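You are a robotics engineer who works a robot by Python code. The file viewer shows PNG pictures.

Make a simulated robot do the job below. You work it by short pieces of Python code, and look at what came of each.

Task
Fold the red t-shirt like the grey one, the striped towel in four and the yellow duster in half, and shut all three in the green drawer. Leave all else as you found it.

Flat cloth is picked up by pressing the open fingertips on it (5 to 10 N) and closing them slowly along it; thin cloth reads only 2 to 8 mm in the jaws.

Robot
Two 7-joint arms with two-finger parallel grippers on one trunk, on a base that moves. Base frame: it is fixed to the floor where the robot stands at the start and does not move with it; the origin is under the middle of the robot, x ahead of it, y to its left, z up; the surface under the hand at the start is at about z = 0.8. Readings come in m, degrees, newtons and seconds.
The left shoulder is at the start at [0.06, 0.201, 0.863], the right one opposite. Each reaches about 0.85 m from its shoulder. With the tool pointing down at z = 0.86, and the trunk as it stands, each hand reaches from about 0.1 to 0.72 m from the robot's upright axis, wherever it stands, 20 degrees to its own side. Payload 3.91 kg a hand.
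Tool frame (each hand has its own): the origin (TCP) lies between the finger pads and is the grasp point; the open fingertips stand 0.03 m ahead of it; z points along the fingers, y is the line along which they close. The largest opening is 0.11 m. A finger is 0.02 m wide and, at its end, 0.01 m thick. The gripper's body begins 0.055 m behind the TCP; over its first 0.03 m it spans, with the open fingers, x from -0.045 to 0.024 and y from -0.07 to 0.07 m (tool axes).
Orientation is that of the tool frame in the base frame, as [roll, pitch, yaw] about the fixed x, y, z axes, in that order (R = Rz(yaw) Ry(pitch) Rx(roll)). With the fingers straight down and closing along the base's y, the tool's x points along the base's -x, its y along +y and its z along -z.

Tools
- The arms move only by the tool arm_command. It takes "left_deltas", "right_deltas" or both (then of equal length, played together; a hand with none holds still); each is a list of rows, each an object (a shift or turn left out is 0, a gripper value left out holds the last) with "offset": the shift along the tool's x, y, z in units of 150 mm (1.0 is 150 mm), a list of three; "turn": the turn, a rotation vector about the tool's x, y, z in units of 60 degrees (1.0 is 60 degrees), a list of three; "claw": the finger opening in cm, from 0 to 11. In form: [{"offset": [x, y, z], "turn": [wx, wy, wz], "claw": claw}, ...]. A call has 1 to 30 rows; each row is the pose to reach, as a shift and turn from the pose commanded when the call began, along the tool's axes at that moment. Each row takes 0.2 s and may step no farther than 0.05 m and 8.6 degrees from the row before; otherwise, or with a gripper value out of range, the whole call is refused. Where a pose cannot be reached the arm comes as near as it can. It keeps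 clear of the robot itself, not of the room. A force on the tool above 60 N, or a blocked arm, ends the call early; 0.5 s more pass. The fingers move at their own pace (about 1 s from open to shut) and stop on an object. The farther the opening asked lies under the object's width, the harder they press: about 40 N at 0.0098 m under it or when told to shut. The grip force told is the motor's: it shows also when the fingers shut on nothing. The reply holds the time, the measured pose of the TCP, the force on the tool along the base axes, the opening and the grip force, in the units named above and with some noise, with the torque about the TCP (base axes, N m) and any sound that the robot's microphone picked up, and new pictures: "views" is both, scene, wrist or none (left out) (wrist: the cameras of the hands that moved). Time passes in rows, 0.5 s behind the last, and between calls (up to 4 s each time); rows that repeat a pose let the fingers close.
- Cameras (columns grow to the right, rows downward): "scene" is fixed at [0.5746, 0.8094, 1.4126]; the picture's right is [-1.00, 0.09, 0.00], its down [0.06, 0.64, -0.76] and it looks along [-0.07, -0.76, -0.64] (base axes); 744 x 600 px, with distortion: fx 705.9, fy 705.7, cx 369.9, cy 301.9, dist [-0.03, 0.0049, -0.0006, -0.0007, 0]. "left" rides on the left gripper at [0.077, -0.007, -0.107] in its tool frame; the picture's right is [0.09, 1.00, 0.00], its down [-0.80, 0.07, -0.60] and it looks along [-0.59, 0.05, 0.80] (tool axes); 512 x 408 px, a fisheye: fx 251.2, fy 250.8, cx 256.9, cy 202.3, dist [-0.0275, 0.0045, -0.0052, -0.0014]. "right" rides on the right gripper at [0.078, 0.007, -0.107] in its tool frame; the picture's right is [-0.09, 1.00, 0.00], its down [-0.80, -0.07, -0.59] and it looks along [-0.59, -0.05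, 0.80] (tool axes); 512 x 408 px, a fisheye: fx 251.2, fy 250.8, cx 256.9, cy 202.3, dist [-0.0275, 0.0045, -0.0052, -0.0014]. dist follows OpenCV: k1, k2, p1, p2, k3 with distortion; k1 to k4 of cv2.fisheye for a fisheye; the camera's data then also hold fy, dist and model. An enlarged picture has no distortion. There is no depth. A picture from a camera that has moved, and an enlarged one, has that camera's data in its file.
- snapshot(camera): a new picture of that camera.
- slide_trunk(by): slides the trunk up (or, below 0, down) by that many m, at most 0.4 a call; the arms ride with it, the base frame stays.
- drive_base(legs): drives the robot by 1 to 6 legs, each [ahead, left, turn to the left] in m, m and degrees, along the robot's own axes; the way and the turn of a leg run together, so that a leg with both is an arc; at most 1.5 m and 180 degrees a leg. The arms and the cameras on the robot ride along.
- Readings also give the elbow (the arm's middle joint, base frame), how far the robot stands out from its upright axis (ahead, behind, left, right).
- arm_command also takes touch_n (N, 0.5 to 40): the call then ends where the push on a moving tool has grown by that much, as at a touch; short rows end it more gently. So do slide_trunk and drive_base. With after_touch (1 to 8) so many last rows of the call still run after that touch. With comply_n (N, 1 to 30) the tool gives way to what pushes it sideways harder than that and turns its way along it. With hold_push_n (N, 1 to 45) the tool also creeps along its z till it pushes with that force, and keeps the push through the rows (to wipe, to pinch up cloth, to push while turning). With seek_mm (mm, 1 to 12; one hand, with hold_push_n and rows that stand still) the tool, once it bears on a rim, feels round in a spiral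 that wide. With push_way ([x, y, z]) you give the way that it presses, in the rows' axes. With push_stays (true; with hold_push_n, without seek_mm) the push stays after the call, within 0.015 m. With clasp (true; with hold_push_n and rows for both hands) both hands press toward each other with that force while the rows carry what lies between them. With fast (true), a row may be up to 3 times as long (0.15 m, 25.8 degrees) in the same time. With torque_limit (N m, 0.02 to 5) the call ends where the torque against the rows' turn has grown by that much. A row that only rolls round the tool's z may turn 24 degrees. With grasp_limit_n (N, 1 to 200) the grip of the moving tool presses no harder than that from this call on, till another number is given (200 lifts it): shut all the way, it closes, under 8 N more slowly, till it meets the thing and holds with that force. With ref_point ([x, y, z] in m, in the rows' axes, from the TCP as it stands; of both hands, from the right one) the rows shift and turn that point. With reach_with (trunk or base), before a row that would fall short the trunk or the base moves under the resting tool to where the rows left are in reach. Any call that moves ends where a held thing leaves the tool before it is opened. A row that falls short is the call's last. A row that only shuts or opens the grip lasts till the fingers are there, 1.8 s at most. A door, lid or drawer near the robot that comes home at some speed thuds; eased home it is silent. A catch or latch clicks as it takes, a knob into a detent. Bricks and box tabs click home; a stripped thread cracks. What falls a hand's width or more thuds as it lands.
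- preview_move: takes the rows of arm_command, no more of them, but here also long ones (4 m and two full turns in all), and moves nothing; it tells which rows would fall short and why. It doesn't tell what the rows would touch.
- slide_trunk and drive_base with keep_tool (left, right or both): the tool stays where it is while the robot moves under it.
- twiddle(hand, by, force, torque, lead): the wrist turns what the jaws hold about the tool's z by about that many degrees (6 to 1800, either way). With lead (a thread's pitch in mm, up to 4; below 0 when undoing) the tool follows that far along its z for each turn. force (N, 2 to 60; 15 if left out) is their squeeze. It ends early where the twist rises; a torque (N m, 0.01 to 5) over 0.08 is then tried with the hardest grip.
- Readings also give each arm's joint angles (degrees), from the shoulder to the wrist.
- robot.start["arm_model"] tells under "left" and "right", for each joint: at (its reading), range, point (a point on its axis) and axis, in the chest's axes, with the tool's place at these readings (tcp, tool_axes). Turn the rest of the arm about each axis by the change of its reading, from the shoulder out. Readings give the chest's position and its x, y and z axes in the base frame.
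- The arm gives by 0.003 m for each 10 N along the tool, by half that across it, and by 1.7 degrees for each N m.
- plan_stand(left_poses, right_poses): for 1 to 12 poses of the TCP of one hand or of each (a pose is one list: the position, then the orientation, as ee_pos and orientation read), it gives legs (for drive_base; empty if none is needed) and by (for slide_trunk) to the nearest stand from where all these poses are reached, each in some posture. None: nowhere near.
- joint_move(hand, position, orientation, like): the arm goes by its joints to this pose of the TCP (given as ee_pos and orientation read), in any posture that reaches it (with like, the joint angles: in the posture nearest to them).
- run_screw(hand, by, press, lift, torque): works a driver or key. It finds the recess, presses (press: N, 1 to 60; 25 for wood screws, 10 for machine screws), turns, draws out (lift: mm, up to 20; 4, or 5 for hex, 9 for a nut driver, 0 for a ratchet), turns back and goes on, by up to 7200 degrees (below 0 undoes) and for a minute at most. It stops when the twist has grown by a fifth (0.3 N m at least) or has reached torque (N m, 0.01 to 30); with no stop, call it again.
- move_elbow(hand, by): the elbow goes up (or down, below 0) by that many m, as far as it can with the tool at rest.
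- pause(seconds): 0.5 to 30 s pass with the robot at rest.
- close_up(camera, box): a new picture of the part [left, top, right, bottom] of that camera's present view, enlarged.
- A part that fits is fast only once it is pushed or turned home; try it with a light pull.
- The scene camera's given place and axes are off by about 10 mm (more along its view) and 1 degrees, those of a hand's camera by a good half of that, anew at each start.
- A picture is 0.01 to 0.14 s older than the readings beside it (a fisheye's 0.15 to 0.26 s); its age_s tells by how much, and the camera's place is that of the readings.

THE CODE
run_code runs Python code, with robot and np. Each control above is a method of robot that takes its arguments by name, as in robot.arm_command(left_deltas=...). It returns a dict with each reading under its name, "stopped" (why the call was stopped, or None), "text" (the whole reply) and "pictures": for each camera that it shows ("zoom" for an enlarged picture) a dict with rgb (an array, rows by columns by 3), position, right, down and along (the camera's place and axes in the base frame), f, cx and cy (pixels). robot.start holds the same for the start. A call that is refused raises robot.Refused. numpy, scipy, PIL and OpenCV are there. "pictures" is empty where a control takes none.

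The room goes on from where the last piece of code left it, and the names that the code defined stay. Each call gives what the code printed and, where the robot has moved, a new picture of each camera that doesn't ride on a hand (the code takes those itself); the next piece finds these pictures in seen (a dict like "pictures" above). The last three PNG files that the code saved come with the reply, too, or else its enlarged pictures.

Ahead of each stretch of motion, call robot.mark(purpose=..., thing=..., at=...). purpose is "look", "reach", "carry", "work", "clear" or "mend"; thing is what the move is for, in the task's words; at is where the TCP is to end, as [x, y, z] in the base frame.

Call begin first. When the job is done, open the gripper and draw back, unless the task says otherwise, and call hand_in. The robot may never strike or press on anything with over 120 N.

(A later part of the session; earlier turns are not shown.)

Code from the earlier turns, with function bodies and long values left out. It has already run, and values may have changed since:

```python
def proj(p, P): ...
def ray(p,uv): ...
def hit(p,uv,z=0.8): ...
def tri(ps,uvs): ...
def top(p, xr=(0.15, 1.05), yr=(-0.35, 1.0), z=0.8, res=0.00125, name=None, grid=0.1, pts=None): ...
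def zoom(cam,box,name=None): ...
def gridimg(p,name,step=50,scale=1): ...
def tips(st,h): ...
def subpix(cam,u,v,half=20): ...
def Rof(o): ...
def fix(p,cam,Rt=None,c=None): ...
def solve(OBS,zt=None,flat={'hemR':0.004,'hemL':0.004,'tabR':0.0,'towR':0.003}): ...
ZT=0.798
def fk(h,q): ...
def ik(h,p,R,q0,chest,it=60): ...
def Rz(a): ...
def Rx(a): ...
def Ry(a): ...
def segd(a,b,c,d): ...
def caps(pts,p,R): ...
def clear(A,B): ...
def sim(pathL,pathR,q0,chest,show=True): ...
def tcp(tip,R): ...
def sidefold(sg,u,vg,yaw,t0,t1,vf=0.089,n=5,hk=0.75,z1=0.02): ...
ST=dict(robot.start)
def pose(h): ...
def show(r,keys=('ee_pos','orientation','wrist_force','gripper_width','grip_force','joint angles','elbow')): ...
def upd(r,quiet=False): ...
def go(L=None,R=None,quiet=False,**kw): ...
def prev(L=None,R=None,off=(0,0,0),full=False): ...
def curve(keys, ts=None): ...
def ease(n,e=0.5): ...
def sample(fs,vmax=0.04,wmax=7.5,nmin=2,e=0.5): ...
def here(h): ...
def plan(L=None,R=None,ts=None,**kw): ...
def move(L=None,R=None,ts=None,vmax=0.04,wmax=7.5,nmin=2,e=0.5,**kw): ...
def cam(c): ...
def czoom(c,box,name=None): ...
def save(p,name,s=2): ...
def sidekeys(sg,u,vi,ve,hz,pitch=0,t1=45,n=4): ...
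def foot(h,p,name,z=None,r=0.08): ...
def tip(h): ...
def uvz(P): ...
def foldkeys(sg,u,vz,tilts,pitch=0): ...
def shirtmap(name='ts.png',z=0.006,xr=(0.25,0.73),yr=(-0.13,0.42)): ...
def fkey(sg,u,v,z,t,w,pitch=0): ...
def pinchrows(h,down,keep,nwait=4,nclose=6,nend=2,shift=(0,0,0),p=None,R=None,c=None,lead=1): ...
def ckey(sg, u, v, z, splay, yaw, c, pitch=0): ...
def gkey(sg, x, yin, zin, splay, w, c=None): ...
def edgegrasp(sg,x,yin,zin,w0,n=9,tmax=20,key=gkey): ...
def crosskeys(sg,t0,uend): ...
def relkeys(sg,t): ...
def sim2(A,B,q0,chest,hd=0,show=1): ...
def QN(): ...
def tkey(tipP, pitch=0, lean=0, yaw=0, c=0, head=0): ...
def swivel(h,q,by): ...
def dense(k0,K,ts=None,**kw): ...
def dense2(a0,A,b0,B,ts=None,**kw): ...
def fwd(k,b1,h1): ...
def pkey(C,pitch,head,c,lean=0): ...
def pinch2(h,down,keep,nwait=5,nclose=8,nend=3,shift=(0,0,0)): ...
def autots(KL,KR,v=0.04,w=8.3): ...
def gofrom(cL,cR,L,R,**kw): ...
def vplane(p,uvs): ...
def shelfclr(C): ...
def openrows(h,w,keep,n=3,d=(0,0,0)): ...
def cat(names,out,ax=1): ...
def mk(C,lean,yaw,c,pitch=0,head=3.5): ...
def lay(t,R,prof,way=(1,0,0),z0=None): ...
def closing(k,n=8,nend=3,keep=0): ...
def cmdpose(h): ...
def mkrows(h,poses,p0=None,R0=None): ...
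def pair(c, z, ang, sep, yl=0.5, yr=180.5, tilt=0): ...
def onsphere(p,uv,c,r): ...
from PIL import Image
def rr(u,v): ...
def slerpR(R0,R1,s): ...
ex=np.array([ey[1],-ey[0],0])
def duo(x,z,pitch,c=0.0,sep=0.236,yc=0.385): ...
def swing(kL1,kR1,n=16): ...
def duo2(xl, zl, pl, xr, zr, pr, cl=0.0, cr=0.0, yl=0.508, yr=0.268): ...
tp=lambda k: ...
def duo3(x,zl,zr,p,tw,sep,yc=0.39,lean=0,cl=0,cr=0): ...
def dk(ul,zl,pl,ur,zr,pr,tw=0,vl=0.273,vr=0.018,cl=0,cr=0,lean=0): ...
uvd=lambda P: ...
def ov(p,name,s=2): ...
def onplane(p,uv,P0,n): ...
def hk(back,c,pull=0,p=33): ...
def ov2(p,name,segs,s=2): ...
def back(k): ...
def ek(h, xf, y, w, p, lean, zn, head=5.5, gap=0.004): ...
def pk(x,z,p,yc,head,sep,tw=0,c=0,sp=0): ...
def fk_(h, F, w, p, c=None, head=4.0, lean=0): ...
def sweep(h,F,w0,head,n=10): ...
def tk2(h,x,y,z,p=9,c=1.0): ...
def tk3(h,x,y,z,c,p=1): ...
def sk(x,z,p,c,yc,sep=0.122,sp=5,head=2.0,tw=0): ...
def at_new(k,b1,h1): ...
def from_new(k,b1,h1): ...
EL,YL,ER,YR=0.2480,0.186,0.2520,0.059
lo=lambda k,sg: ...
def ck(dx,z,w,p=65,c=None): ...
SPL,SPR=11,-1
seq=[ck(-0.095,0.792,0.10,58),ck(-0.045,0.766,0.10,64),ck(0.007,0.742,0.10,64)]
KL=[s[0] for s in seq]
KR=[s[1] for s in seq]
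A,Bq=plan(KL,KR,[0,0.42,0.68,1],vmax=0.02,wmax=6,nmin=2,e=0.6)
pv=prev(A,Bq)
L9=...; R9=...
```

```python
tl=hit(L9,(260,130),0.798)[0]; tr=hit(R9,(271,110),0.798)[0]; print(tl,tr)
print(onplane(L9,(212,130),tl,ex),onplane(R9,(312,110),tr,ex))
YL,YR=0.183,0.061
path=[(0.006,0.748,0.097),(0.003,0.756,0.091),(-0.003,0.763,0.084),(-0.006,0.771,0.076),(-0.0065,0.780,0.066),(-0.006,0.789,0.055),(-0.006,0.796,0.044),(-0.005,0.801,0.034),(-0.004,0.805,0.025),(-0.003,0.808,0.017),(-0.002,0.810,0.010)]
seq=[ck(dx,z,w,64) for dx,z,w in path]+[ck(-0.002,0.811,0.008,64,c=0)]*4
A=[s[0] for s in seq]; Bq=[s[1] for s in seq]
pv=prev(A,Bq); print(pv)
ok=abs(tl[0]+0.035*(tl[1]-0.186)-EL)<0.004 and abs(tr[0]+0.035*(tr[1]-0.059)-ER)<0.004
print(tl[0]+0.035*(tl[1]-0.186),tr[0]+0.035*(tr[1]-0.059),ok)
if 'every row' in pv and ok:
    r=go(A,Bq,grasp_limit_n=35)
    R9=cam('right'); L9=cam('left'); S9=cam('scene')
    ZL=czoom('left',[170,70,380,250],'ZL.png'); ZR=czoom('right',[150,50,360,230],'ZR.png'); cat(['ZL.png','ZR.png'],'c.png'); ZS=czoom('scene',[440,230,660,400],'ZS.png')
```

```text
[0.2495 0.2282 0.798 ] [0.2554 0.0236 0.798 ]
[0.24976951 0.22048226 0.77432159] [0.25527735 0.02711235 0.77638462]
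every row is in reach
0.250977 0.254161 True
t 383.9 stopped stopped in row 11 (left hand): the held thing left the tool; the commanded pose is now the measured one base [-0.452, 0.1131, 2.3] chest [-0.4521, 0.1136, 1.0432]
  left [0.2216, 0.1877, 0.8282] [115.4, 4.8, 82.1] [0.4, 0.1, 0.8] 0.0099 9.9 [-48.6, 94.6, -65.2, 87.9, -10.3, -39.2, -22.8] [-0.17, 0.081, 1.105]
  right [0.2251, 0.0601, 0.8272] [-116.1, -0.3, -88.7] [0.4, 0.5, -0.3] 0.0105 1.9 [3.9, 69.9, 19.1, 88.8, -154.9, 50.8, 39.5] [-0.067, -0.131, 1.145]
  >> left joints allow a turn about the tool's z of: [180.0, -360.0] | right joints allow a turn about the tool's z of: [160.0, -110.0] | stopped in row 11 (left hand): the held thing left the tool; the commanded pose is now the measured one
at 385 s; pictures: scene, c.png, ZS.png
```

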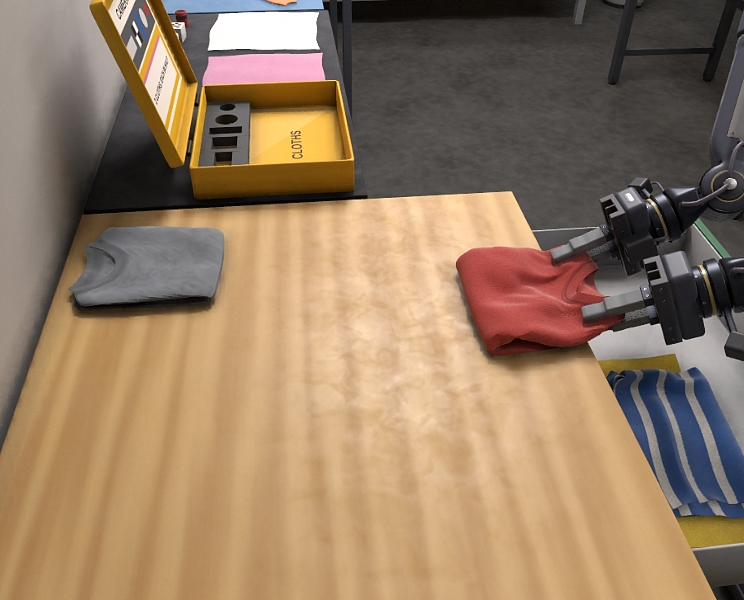

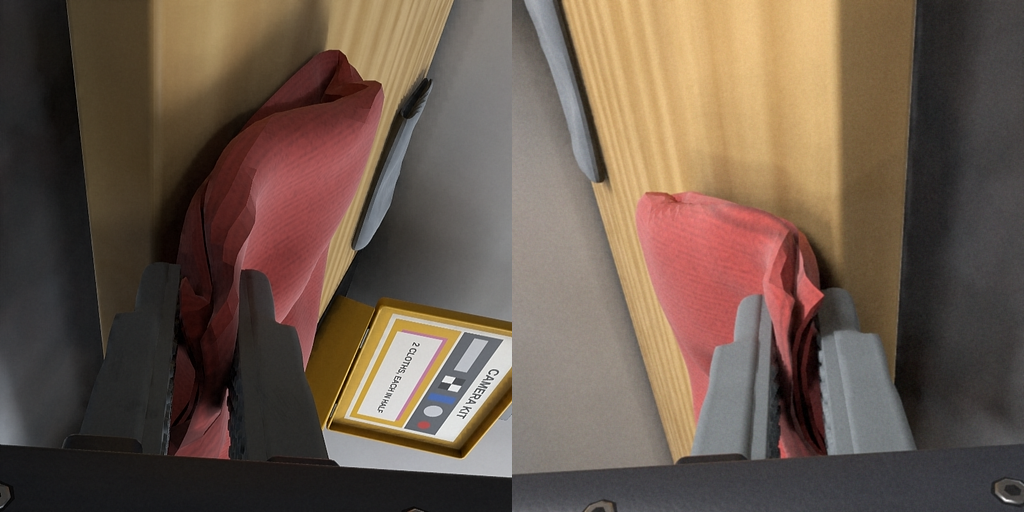

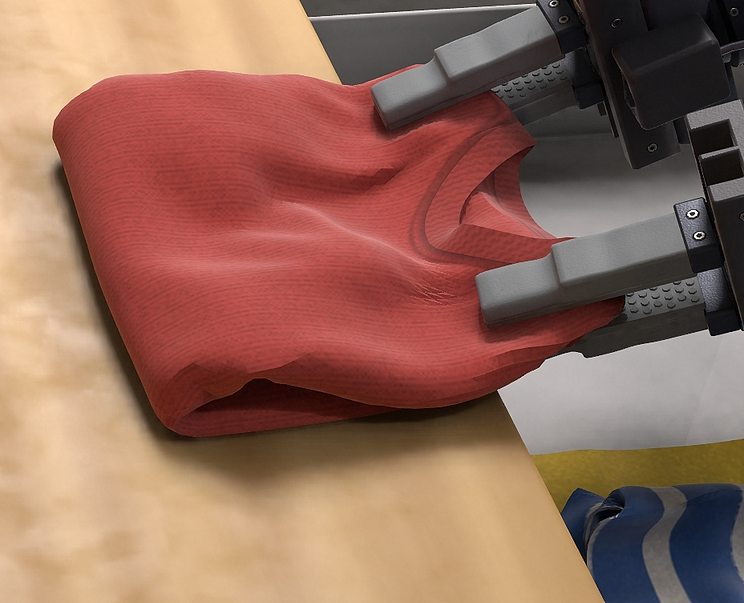

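```python
kl=here('left'); kr=here('right')
r=go([(kl[0],kl[1],0.0)]*2,[(kr[0],kr[1],0.0)]*2,grasp_limit_n=35)
ZL=czoom('left',[210,120,310,240],'ZL.png'); ZR=czoom('right',[220,105,320,225],'ZR.png')
for n_ in ('ZL.png','ZR.png'):
    im=Image.open(n_).convert('RGB'); a=np.array(im).astype(float); a=255*(a/255)**0.6; Image.fromarray(a.astype('uint8')).resize((768,768),Image.BICUBIC).save(n_)
cat(['ZL.png','ZR.png'],'c.png'); ZS=czoom('scene',[560,290,650,360],'ZS.png')
```

```text
t 386.5 stopped None base [-0.452, 0.1131, 2.3] chest [-0.4521, 0.1136, 1.0431]
  left [0.2218, 0.1879, 0.8283] [115.4, 4.8, 82.3] [0.5, 0.2, 1.0] 0.008 31.7 [-48.6, 94.6, -65.2, 87.9, -10.0, -39.0, -22.9] [-0.17, 0.081, 1.104]
  right [0.2251, 0.0601, 0.8275] [-116.2, -0.2, -88.7] [0.9, 0.3, -0.2] 0.0067 36.3 [3.9, 69.9, 19.1, 88.9, -154.9, 50.7, 39.5] [-0.067, -0.131, 1.145]
  >> left joints allow a turn about the tool's z of: [180.0, -360.0] | right joints allow a turn about the tool's z of: [160.0, -110.0]
at 386 s; pictures: scene, c.png, ZS.png
```

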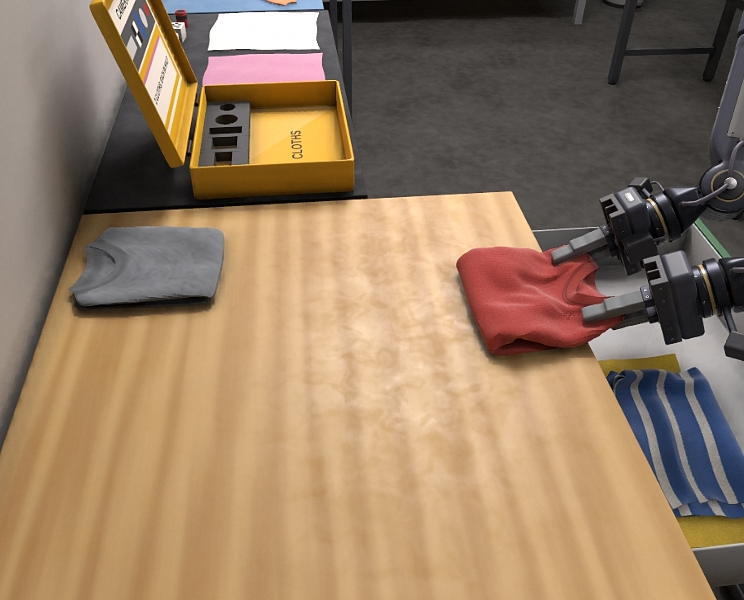

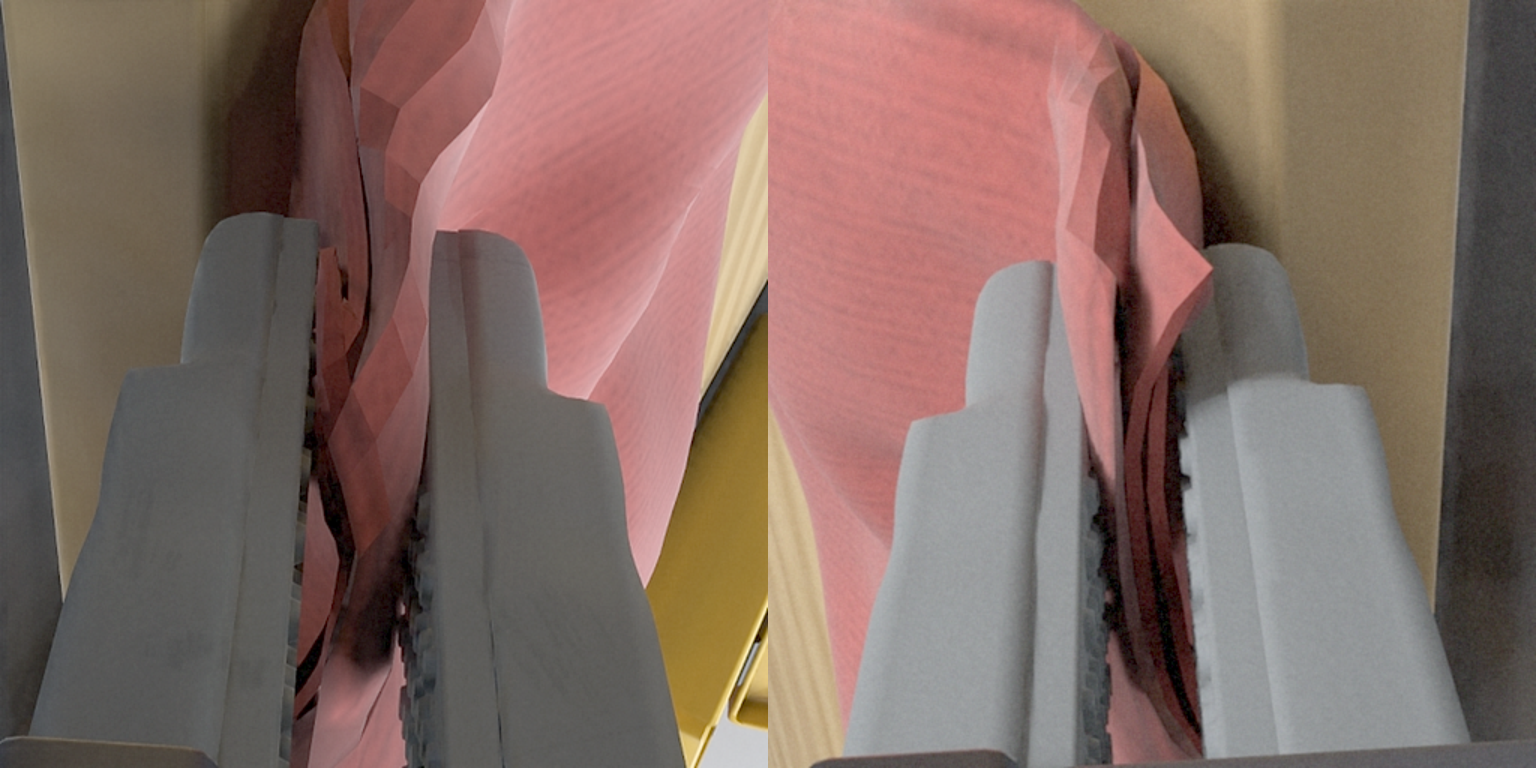

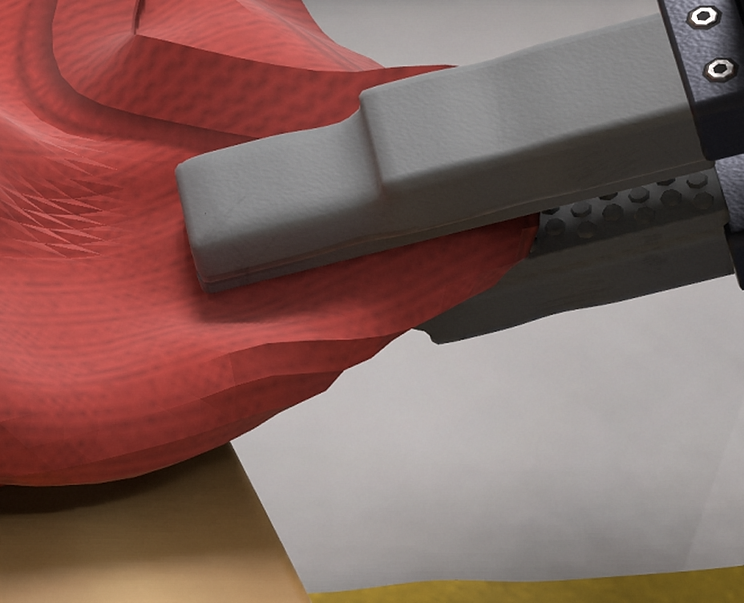

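```python
a0=tip('left'); b0_=tip('right'); print(a0,b0_); dv=(a0-b0_)/2; dv[2]=0
def qk(x,z,p,yc,c=0,spl=11,spr=-1):
    C=np.array([x,yc,z-ZT])
    return tkey(C+dv,p,-spl,-90,c,head=2),tkey(C-dv,p,spr,90,c,head=2)
seq=[qk(0.275,0.865,55,0.122),qk(0.305,0.925,40,0.121),qk(0.30,0.975,27,0.11),qk(0.235,0.975,22,0.06),qk(0.188,0.935,20,0.028),qk(0.185,0.872,20,0.022)]
KL=[s[0] for s in seq]; KR=[s[1] for s in seq]
A,Bq=plan(KL,KR,autots(KL,KR),vmax=0.026,wmax=6,nmin=2,e=0.6)
end=[qk(0.15,0.80,22,0.022),qk(0.075,0.715,16,0.022),qk(0.045,0.73,5,0.022)]
q=sim2(A+[e[0] for e in end],Bq+[e[1] for e in end],QN(),ST['chest position'],2.3,5)
pv=prev(A,Bq); print(len(A),pv); print(prev(A+[e[0] for e in end],Bq+[e[1] for e in end]))
if 'every row' in pv:
    robot.mark(purpose='carry',thing='red t-shirt',at=list(map(float,KR[-1][0])))
    r=go(A,Bq)
    R9=cam('right'); L9=cam('left'); S9=cam('scene')
    ZL=czoom('left',[130,20,380,250],'ZL.png'); ZR=czoom('right',[150,0,400,230],'ZR.png'); cat(['ZL.png','ZR.png'],'c.png')
    Z6=czoom('scene',[520,180,720,380],'Z6.png')
```

```text
[0.24851143 0.1832019  0.81547708] [0.25201187 0.06066447 0.81425491]
L [-48  93 -65  87 -13 -38 -22] 0.0 [-0.16  0.09  1.11] R [   3   69   19   88 -152   49   38] 0.0 [-0.07 -0.13  1.15] clr 0.044 (1, 1) shelf 0.304
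L [-40  73 -51  79 -53 -20  -6] 0.0 [-0.15  0.17  1.21] R [  -3   61   16   79 -119   34   12] 0.0 [-0.09 -0.12  1.2 ] clr 0.051 (2, 2) shelf 0.304
L [ -36   73  -63   50 -122  -48   73] 0.0 [-0.13  0.18  1.2 ] R [ -3  62  28  52 -67  54 -50] 0.0 [-0.09 -0.11  1.2 ] clr 0.051 (2, 2) shelf 0.304
L [ -42   72  -66   49 -127  -63   84] 0.0 [-0.16  0.16  1.22] R [  3  54  33  58 -58  65 -57] 0.0 [-0.11 -0.15  1.22] clr 0.051 (2, 2) shelf 0.304
L [ -52   73  -64   65 -125  -56   82] 0.0 [-0.2   0.12  1.23] R [ 11  47  32  77 -59  57 -52] 0.0 [-0.14 -0.2   1.24] clr 0.051 (2, 2) shelf 0.304
L [ -51   77  -61   67 -121  -49   79] 0.0 [-0.19  0.11  1.2 ] R [ 13  51  29  81 -63  50 -48] 0.0 [-0.12 -0.2   1.22] clr 0.051 (2, 2) shelf 0.304
L [ -53   80  -47   87 -115  -41   70] 0.0 [-0.19  0.1   1.19] R [ 13  57  19  99 -67  40 -35] 0.0 [-0.11 -0.2   1.19] clr 0.051 (2, 2) shelf 0.304
  worst arm-arm 0.044 shelf 0.304 ik 0.000
26 every row is in reach
every row is in reach
t 392.7 stopped None base [-0.452, 0.1131, 2.3] chest [-0.4521, 0.1132, 1.0429]
  left [0.1729, 0.0886, 0.8998] [159.8, 10.1, 88.0] [0.4, -0.2, 0.6] 0.0076 32.5 [-51.8, 77.2, -62.3, 67.2, -120.3, -50.3, 79.0] [-0.19, 0.11, 1.202]
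  right [0.1767, -0.0397, 0.9003] [-159.9, -0.8, -88.3] [1.0, -0.1, -0.9] 0.0065 35.4 [13.2, 50.4, 29.6, 81.1, -63.3, 49.7, -47.8] [-0.127, -0.203, 1.225]
  >> left joints allow a turn about the tool's z of: [270.0, -90.0] | right joints allow a turn about the tool's z of: [280.0, -130.0]
at 393 s; pictures: scene, c.png, Z6.png
```

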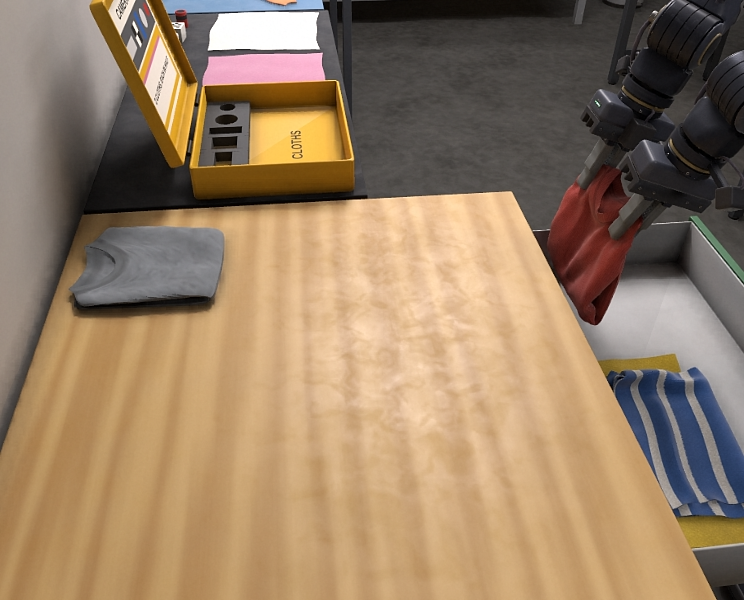

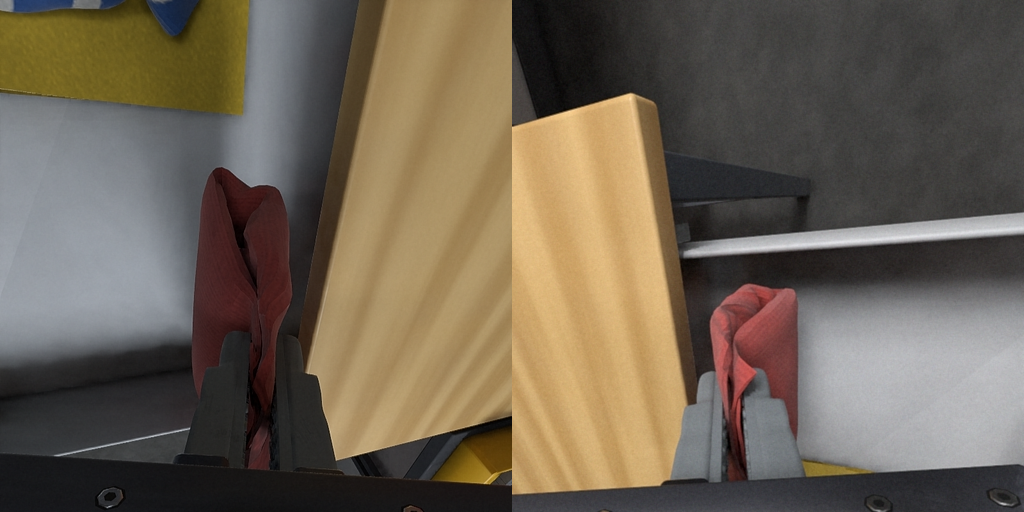

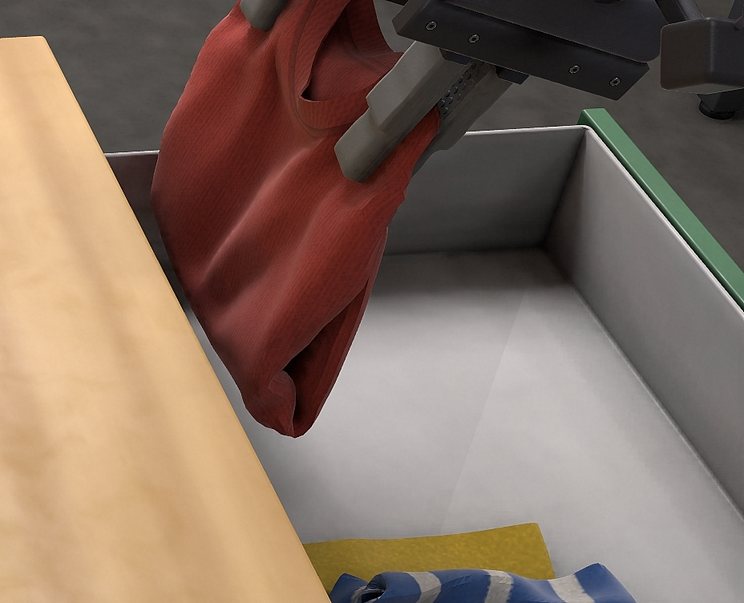

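```python
Bt=tri([Z6,ZL],[(297,436),(218,168)]); print(Bt)
z=Bt[0][2]
print([np.round(hit(ZR,uv,z+0.01)[0],3) for uv in [(745-512,285),(797-512,292),(712-512,320)]],np.round(hit(ZL,(278,188),z+0.02)[0],3))
print('wall',hit(ZR,(800-512,248),0.765),'duster',hit(ZL,(243,115),0.69),hit(ZL,(5,93),0.69))
print(tip('left'),tip('right'))
```

```text
(array([0.196 , 0.116 , 0.7439]), [0.0004, 0.0004])
[array([ 0.219, -0.06 ,  0.754]), array([ 0.182, -0.056,  0.754]), array([ 0.246, -0.036,  0.754])] [0.227 0.112 0.764]
wall [[ 0.1804 -0.0829  0.765 ]] duster [[0.2261 0.1326 0.69  ]] [[0.0899 0.1345 0.69  ]]
[0.18308032 0.08330407 0.87208152] [ 0.18701692 -0.03978733  0.87212992]
at 393 s; pictures: none, as the robot has not moved
```

```python
prof=[(0.190,0.858,21),(0.196,0.840,23),(0.199,0.823,25),(0.191,0.810,27),(0.175,0.799,29),(0.155,0.786,30),(0.134,0.770,30),(0.115,0.752,29),(0.100,0.734,27),(0.090,0.720,25),(0.086,0.711,23),(0.085,0.708,23)]
seq=[qk(x,z,p,0.0205-0.004*(0.19-x)/0.1) for x,z,p in prof]
A=[s[0] for s in seq]; Bq=[s[1] for s in seq]
pv=prev(A,Bq); print(pv)
if 'every row' in pv:
    robot.mark(purpose='carry',thing='red t-shirt',at=list(map(float,Bq[-1][0])))
    r=go(A,Bq)
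    R9=cam('right'); L9=cam('left'); S9=cam('scene')
    save(L9,'L9.png'); save(R9,'R9.png')
    Z6=czoom('scene',[540,220,744,400],'Z6.png')
```

```text
every row is in reach
t 396.0 stopped None base [-0.452, 0.1131, 2.3] chest [-0.4525, 0.1132, 1.0433]
  left [0.0722, 0.0823, 0.7369] [156.4, 10.3, 87.6] [0.6, -0.1, 2.5] 0.0076 32.1 [-46.9, 78.2, -33.3, 90.9, -90.4, -11.8, 37.9] [-0.169, 0.125, 1.192]
  right [0.0747, -0.0446, 0.7359] [-157.0, -1.3, -88.6] [0.9, 0.0, 0.4] 0.0065 35.5 [12.8, 59.2, 13.3, 104.4, -111.1, 29.8, 4.9] [-0.098, -0.192, 1.184]
  >> left joints allow a turn about the tool's z of: [270.0, -130.0] | right joints allow a turn about the tool's z of: [220.0, -250.0]
at 399 s; pictures: scene, L9.png, R9.png, Z6.png
```

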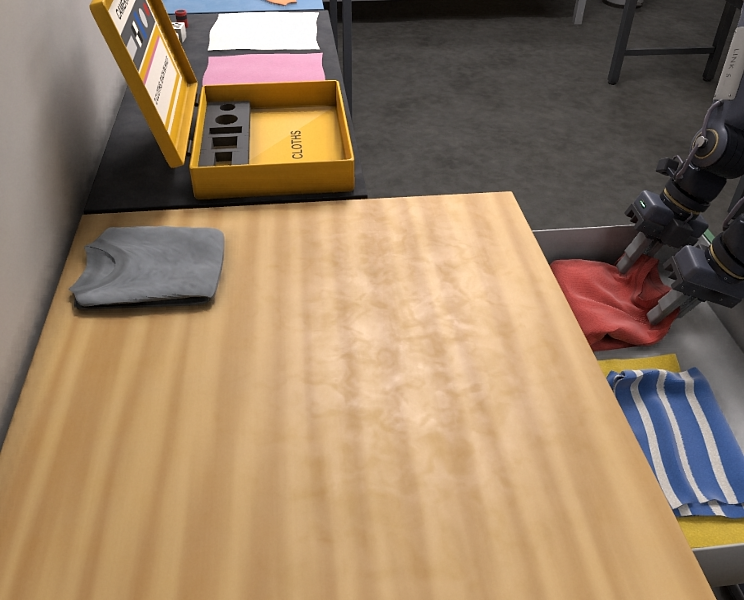

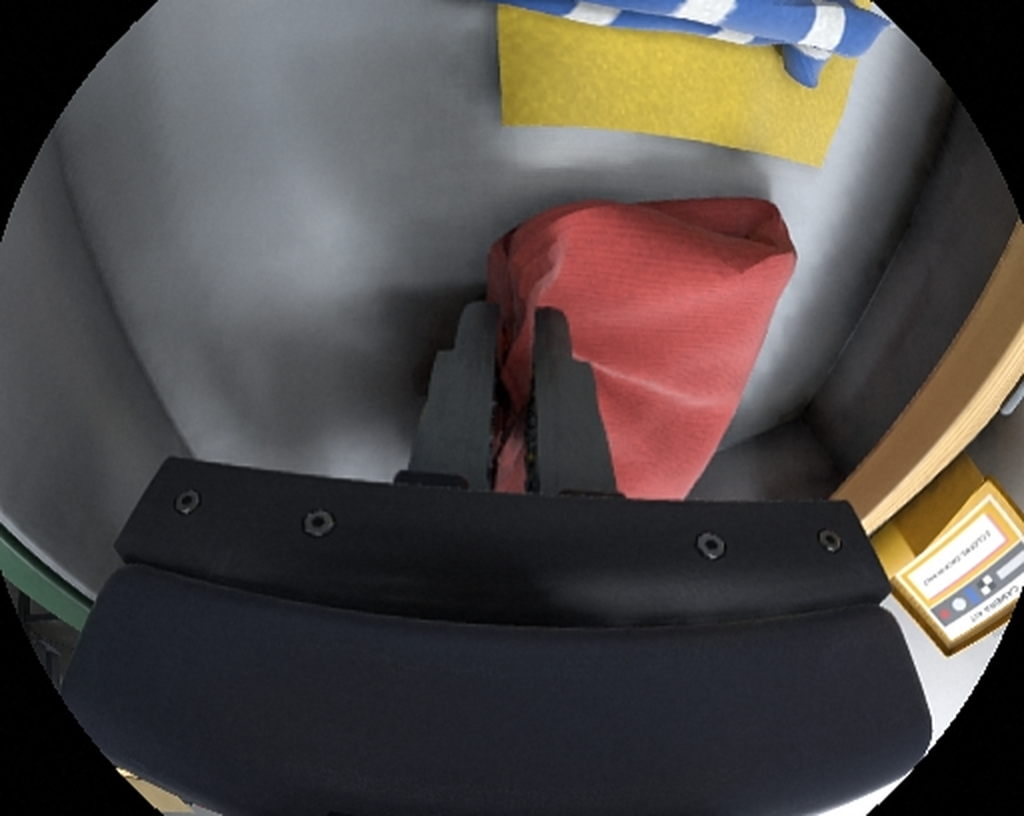

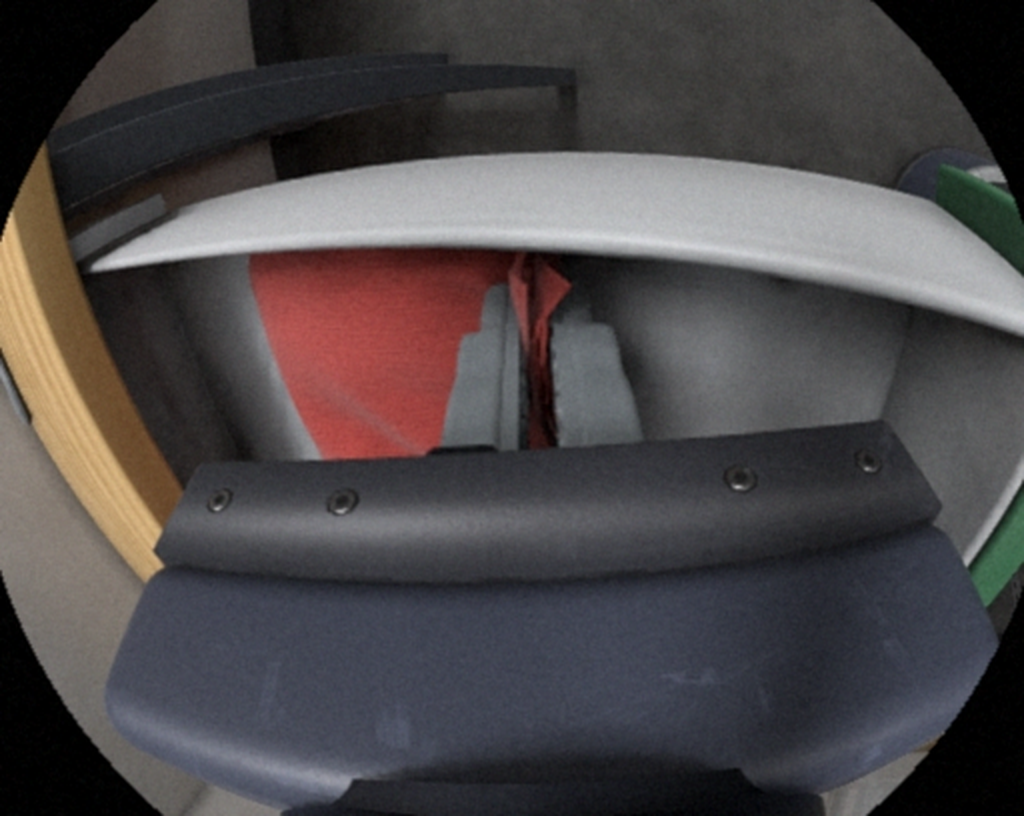

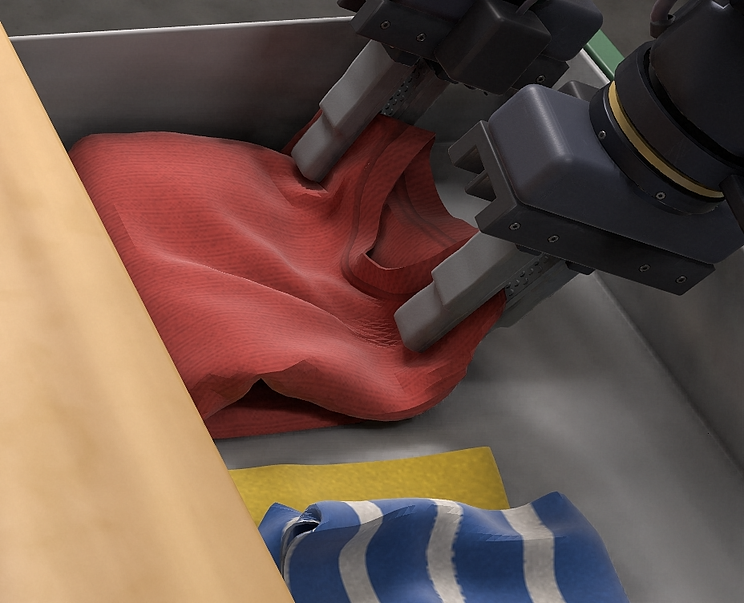

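```python
def rk(Fx,Fz,w,p,yc=0.0166,spl=11):
    T=np.array([Fx,0,Fz])-np.array([np.cos(np.radians(p)),0,np.sin(np.radians(p))])*w/2
    return qk(T[0],T[2],p,yc,c=w*100,spl=spl)
P=[(0.089,0.712,0.014,21),(0.089,0.716,0.022,17),(0.087,0.721,0.034,12.5),(0.082,0.725,0.046,8),(0.074,0.727,0.054,5),(0.066,0.729,0.056,3),(0.062,0.735,0.052,2),(0.062,0.752,0.046,2),(0.066,0.778,0.04,3),(0.076,0.802,0.034,5),(0.09,0.818,0.03,8),(0.10,0.824,0.03,10)]
seq=[rk(*p_) for p_ in P]
A=[s[0] for s in seq]; Bq=[s[1] for s in seq]
pv=prev(A,Bq); print(pv)
if 'every row' in pv:
    robot.mark(purpose='clear',thing='red t-shirt',at=list(map(float,Bq[-1][0])))
    r=go(A,Bq)
    R9=cam('right'); L9=cam('left'); S9=cam('scene')
    save(L9,'L9.png'); save(R9,'R9.png')
    Z6=czoom('scene',[540,220,744,400],'Z6.png')
```

```text
every row is in reach
t 406.3 stopped None base [-0.452, 0.1131, 2.3] chest [-0.4525, 0.1131, 1.0431]
  left [0.0776, 0.0838, 0.8499] [170.1, 11.0, 90.2] [0.4, 0.1, 0.7] 0.0296 0.1 [-56.7, 73.5, -54.4, 83.7, -121.7, -47.2, 77.0] [-0.216, 0.104, 1.226]
  right [0.0821, -0.0443, 0.8507] [-170.4, -1.1, -87.9] [0.3, -0.3, -0.5] 0.03 0.0 [14.1, 46.9, 25.1, 96.4, -59.7, 47.2, -43.8] [-0.141, -0.209, 1.24]
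  >> left joints allow a turn about the tool's z of: [270.0, -100.0] | right joints allow a turn about the tool's z of: [280.0, -130.0]
at 406 s; pictures: scene, L9.png, R9.png, Z6.png
```

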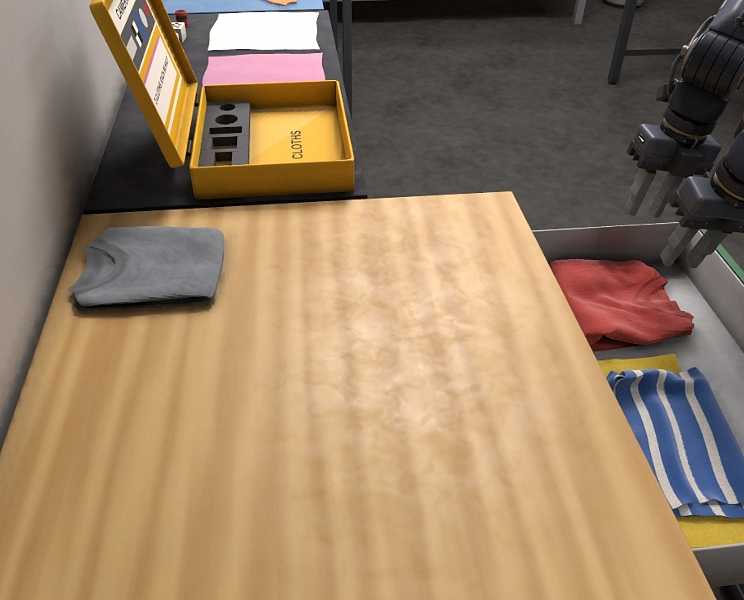

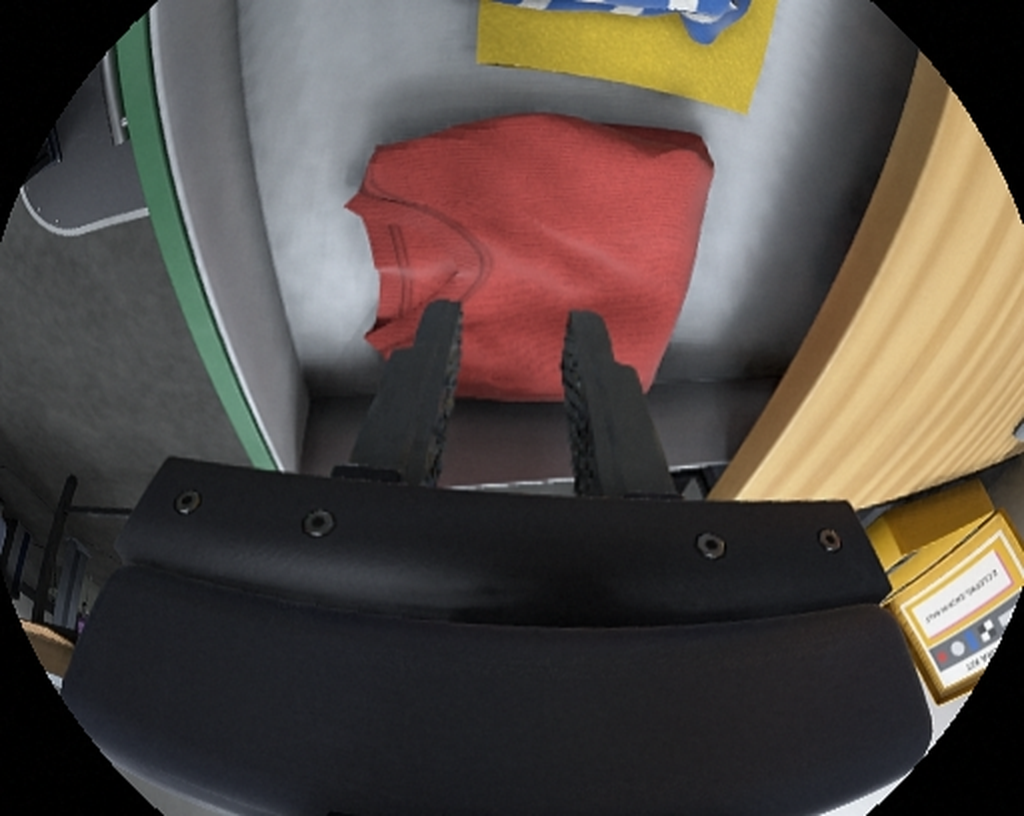

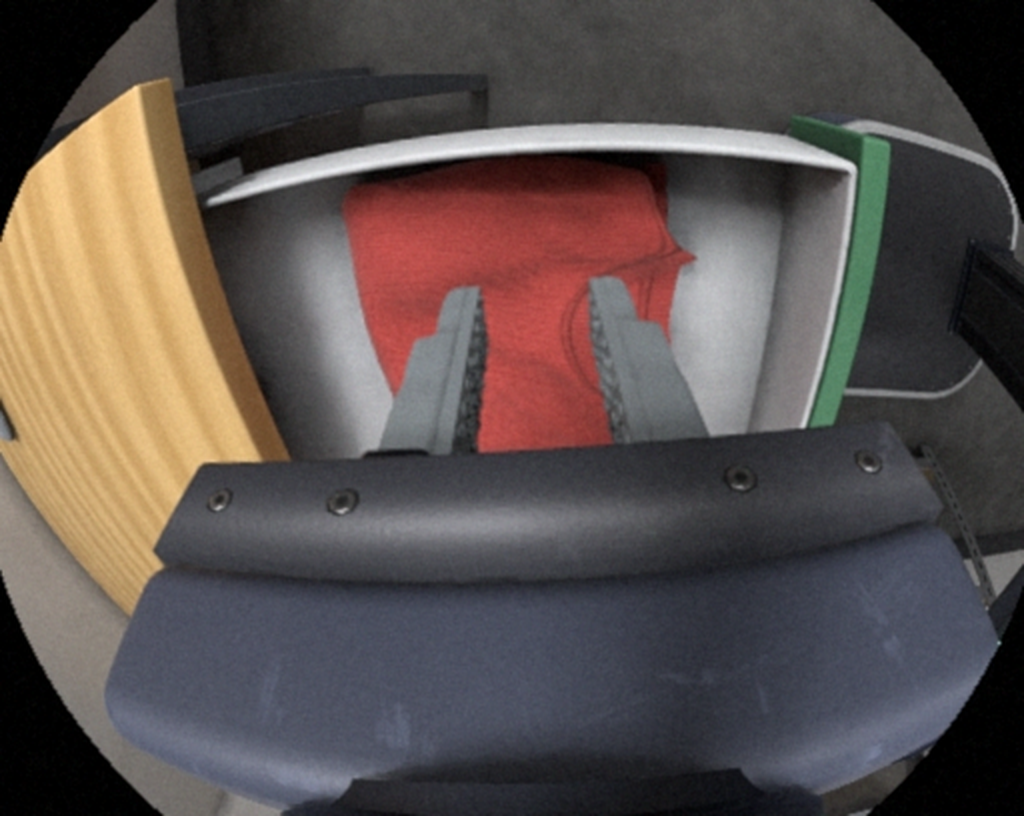

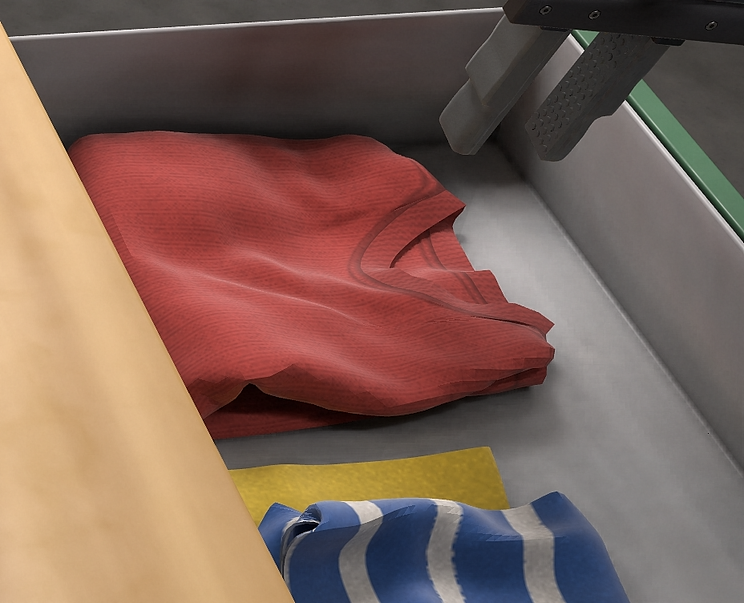

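```python
T1=top(L9,xr=(-0.02,0.26),yr=(-0.12,0.2),z=0.705,res=0.0005,name='t1.png',grid=0.05); T2=top(S9,xr=(0.66,0.94),yr=(-0.15,0.17),z=0.815,res=0.0005,name='t2.png',grid=0.05); cat(['t1.png','t2.png'],'c.png',1)
print('top of shirt at the fold',tri([L9,Z6],[(355,84),(203,388)]))
ex2=ex
def pk2(x,y,z,p=33,c=0): return tkey([x,y,z-ZT],p,0,90,c,head=2)
KR=[pk2(0.02,0.0,0.84,16,2.0),pk2(-0.07,0.06,0.815,27,0.6),pk2(-0.082,0.085,0.765,33),pk2(-0.072,0.087,0.735,33)]
KL=[tkey([0.085,0.16,0.06],10,-8,-90,3,head=2),tkey([0.07,0.27,0.10],10,-4,-90,3,head=2),tkey([0.05,0.335,0.118],10,-1,-90,3,head=2),tkey([0.04,0.35,0.122],10,0,-90,3,head=2)]
A,Bq=plan(KL,KR,[0,0.3,0.62,0.85,1],vmax=0.035,wmax=7,nmin=2,e=0.5)
push=[pk2(-0.072+d,0.087+0.035*d,0.735) for d in np.arange(0.04,0.33,0.04)]
print(len(A),[np.round(tp(b),3)[[0,2]] for b in Bq])
q=sim2(A+[A[-1]]*len(push),Bq+push,QN(),ST['chest position'],2.3,4); pv=prev(A+[A[-1]]*len(push),Bq+push); print(pv)
```

```text
top of shirt at the fold (array([0.1952, 0.1049, 0.7139]), [0.0022, 0.0022])
15 [array([0.079, 0.826]), array([0.069, 0.831]), array([0.055, 0.836]), array([0.039, 0.839]), array([0.021, 0.84 ]), array([-0.002,  0.838]), array([-0.031,  0.833]), array([-0.056,  0.824]), array([-0.07 ,  0.815]), array([-0.077,  0.8  ]), array([-0.081,  0.781]), array([-0.082,  0.765]), array([-0.08 ,  0.753]), array([-0.076,  0.743]), array([-0.072,  0.735])]
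L [ -56   73  -55   84 -122  -47   76] 0.0 [-0.21  0.11  1.23] R [ 13  46  25  98 -61  46 -42] 0.0 [-0.14 -0.21  1.24] clr 0.055 (2, 2) shelf 0.304
L [ -54   67  -60   89 -126  -50   71] 0.0 [-0.21  0.13  1.26] R [  5  39  22 114 -71  38 -21] 0.0 [-0.17 -0.19  1.28] clr 0.086 (1, 1) shelf 0.304
L [ -51   58  -68   95 -133  -52   62] 0.0 [-0.22  0.18  1.29] R [ -13   45   17  134 -111   43   40] 0.0 [-0.15 -0.11  1.29] clr 0.134 (0, 1) shelf 0.297
L [ -50   53  -73   99 -138  -52   56] 0.0 [-0.22  0.2   1.31] R [ -16   64   16  133 -130   59   61] 0.0 [-0.1  -0.04  1.21] clr 0.171 (0, 0) shelf 0.234
L [ -50   52  -74  100 -138  -51   55] 0.0 [-0.23  0.2   1.31] R [ -13   64   11  118 -129   46   49] 0.0 [-0.09 -0.06  1.2 ] clr 0.192 (0, 0) shelf 0.228
L [ -50   52  -74  100 -138  -51   55] 0.0 [-0.23  0.2   1.31] R [ -13   69    2   86 -102   27   13] 0.0 [-0.08 -0.05  1.18] clr 0.188 (2, 1) shelf 0.228
L [ -50   52  -74  100 -138  -51   55] 0.0 [-0.23  0.2   1.31] R [ -8  76   7  65 -80  29 -18] 0.0 [-0.06 -0.06  1.14] clr 0.199 (3, 1) shelf 0.228
  worst arm-arm 0.055 shelf 0.228 ik 0.000
every row is in reach
at 406 s; pictures: scene, c.png
```

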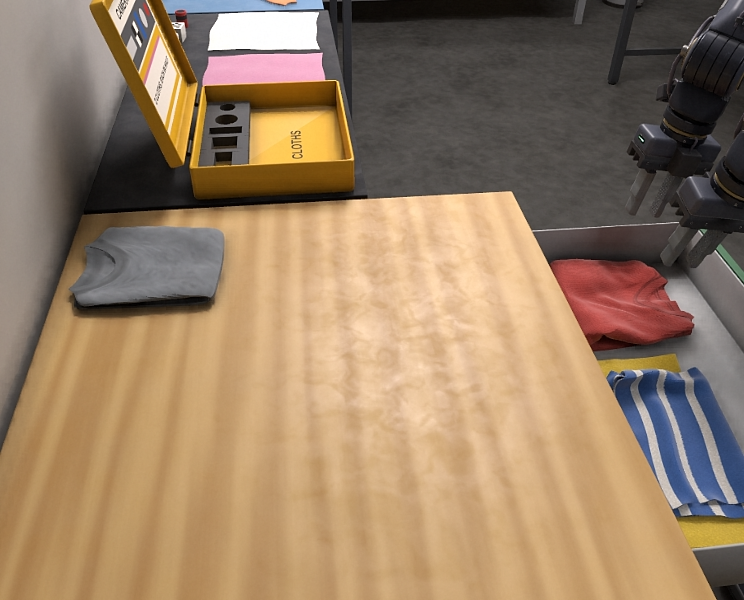

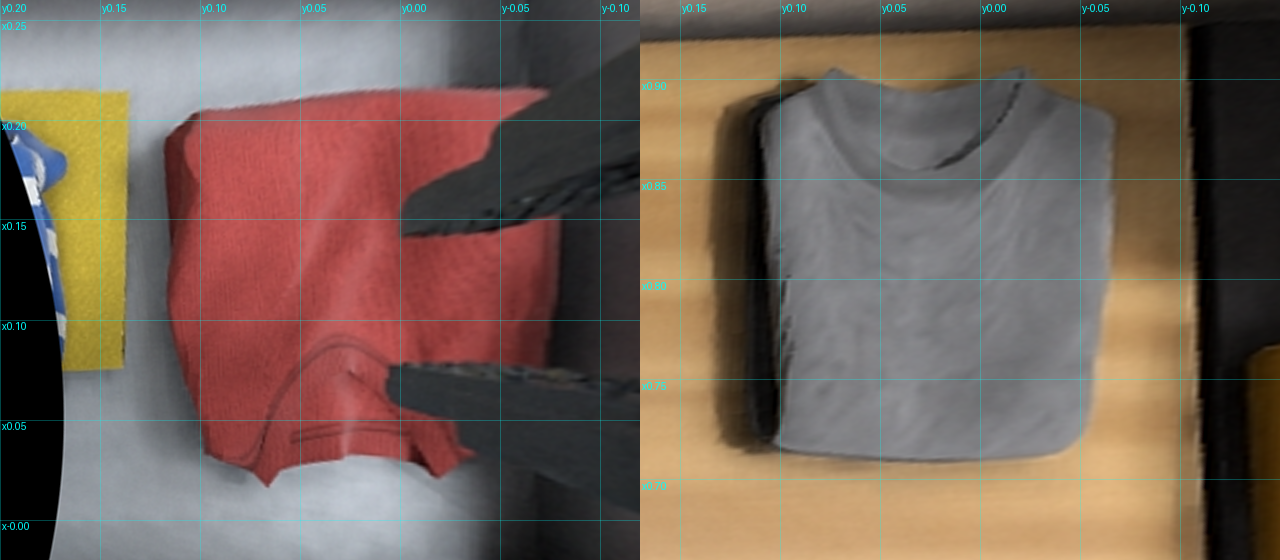

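```python
robot.mark(purpose='reach',thing='green drawer',at=list(map(float,Bq[-1][0])))
r=go(A,Bq)
if not r['stopped']:
    ds=[0.004,0.009,0.014,0.021,0.031,0.044,0.06,0.078,0.097,0.116,0.135,0.154,0.173,0.192,0.21,0.227,0.242,0.255,0.266,0.275,0.282,0.286]
    rows=[pk2(-0.072+d,0.087+0.035*d,0.735) for d in ds]
    robot.mark(purpose='work',thing='green drawer',at=list(map(float,rows[-1][0])))
    r=go(None,rows)
    print(r['text'][-300:])
    R9=cam('right'); L9=cam('left'); S9=cam('scene')
    save(L9,'L9.png'); save(R9,'R9.png')
```

```text
t 410.4 stopped None base [-0.452, 0.1131, 2.3] chest [-0.4528, 0.1142, 1.0431]
  left [0.035, 0.3497, 0.9489] [169.6, 0.0, 91.7] [0.6, -0.1, 0.8] 0.0296 0.1 [-50.8, 51.8, -73.8, 100.7, -138.4, -50.6, 55.3] [-0.231, 0.204, 1.31]
  right [-0.0883, 0.0869, 0.7596] [-146.5, 0.1, -88.1] [0.7, -0.1, -0.1] 0.0 27.7 [-12.6, 67.9, 16.4, 130.7, -133.1, 61.8, 60.2] [-0.082, -0.05, 1.186]
  >> left joints allow a turn about the tool's z of: [240.0, -130.0] | right joints allow a turn about the tool's z of: [170.0, -140.0]
t 415.1 stopped None base [-0.452, 0.1131, 2.3] chest [-0.4528, 0.1143, 1.0432]
  left [0.0349, 0.3498, 0.9492] [169.6, 0.0, 91.8] [0.2, -0.2, 0.8] 0.0296 0.1 [-50.8, 51.7, -73.9, 100.8, -138.4, -50.6, 55.3] [-0.231, 0.204, 1.311]
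  right [0.1968, 0.0963, 0.7597] [-147.2, 0.2, -88.0] [-3.9, 0.5, 1.4] 0.0 28.1 [-7.5, 72.1, 8.7, 75.5, -92.1, 29.4, -4.3] [-0.068, -0.067, 1.155]
  >> right joints allow a turn about the tool's z of: [180.0, -160.0]
a turn about the tool's z of: [180.0, -160.0]
trunk travel left (down, up): [-0.487, 0.103]
robot x, y, heading: [-0.452, 0.1131, 2.3]
stands out: [0.68, 0.29, 0.32, 0.29]
chest position: [-0.4528, 0.1143, 1.0432]
chest axes: [[0.999, 0.0437, -0.002], [-0.0437, 0.999, -0.0001], [0.002, 0.0002, 1.0]]
at 415 s; pictures: scene, L9.png, R9.png
```

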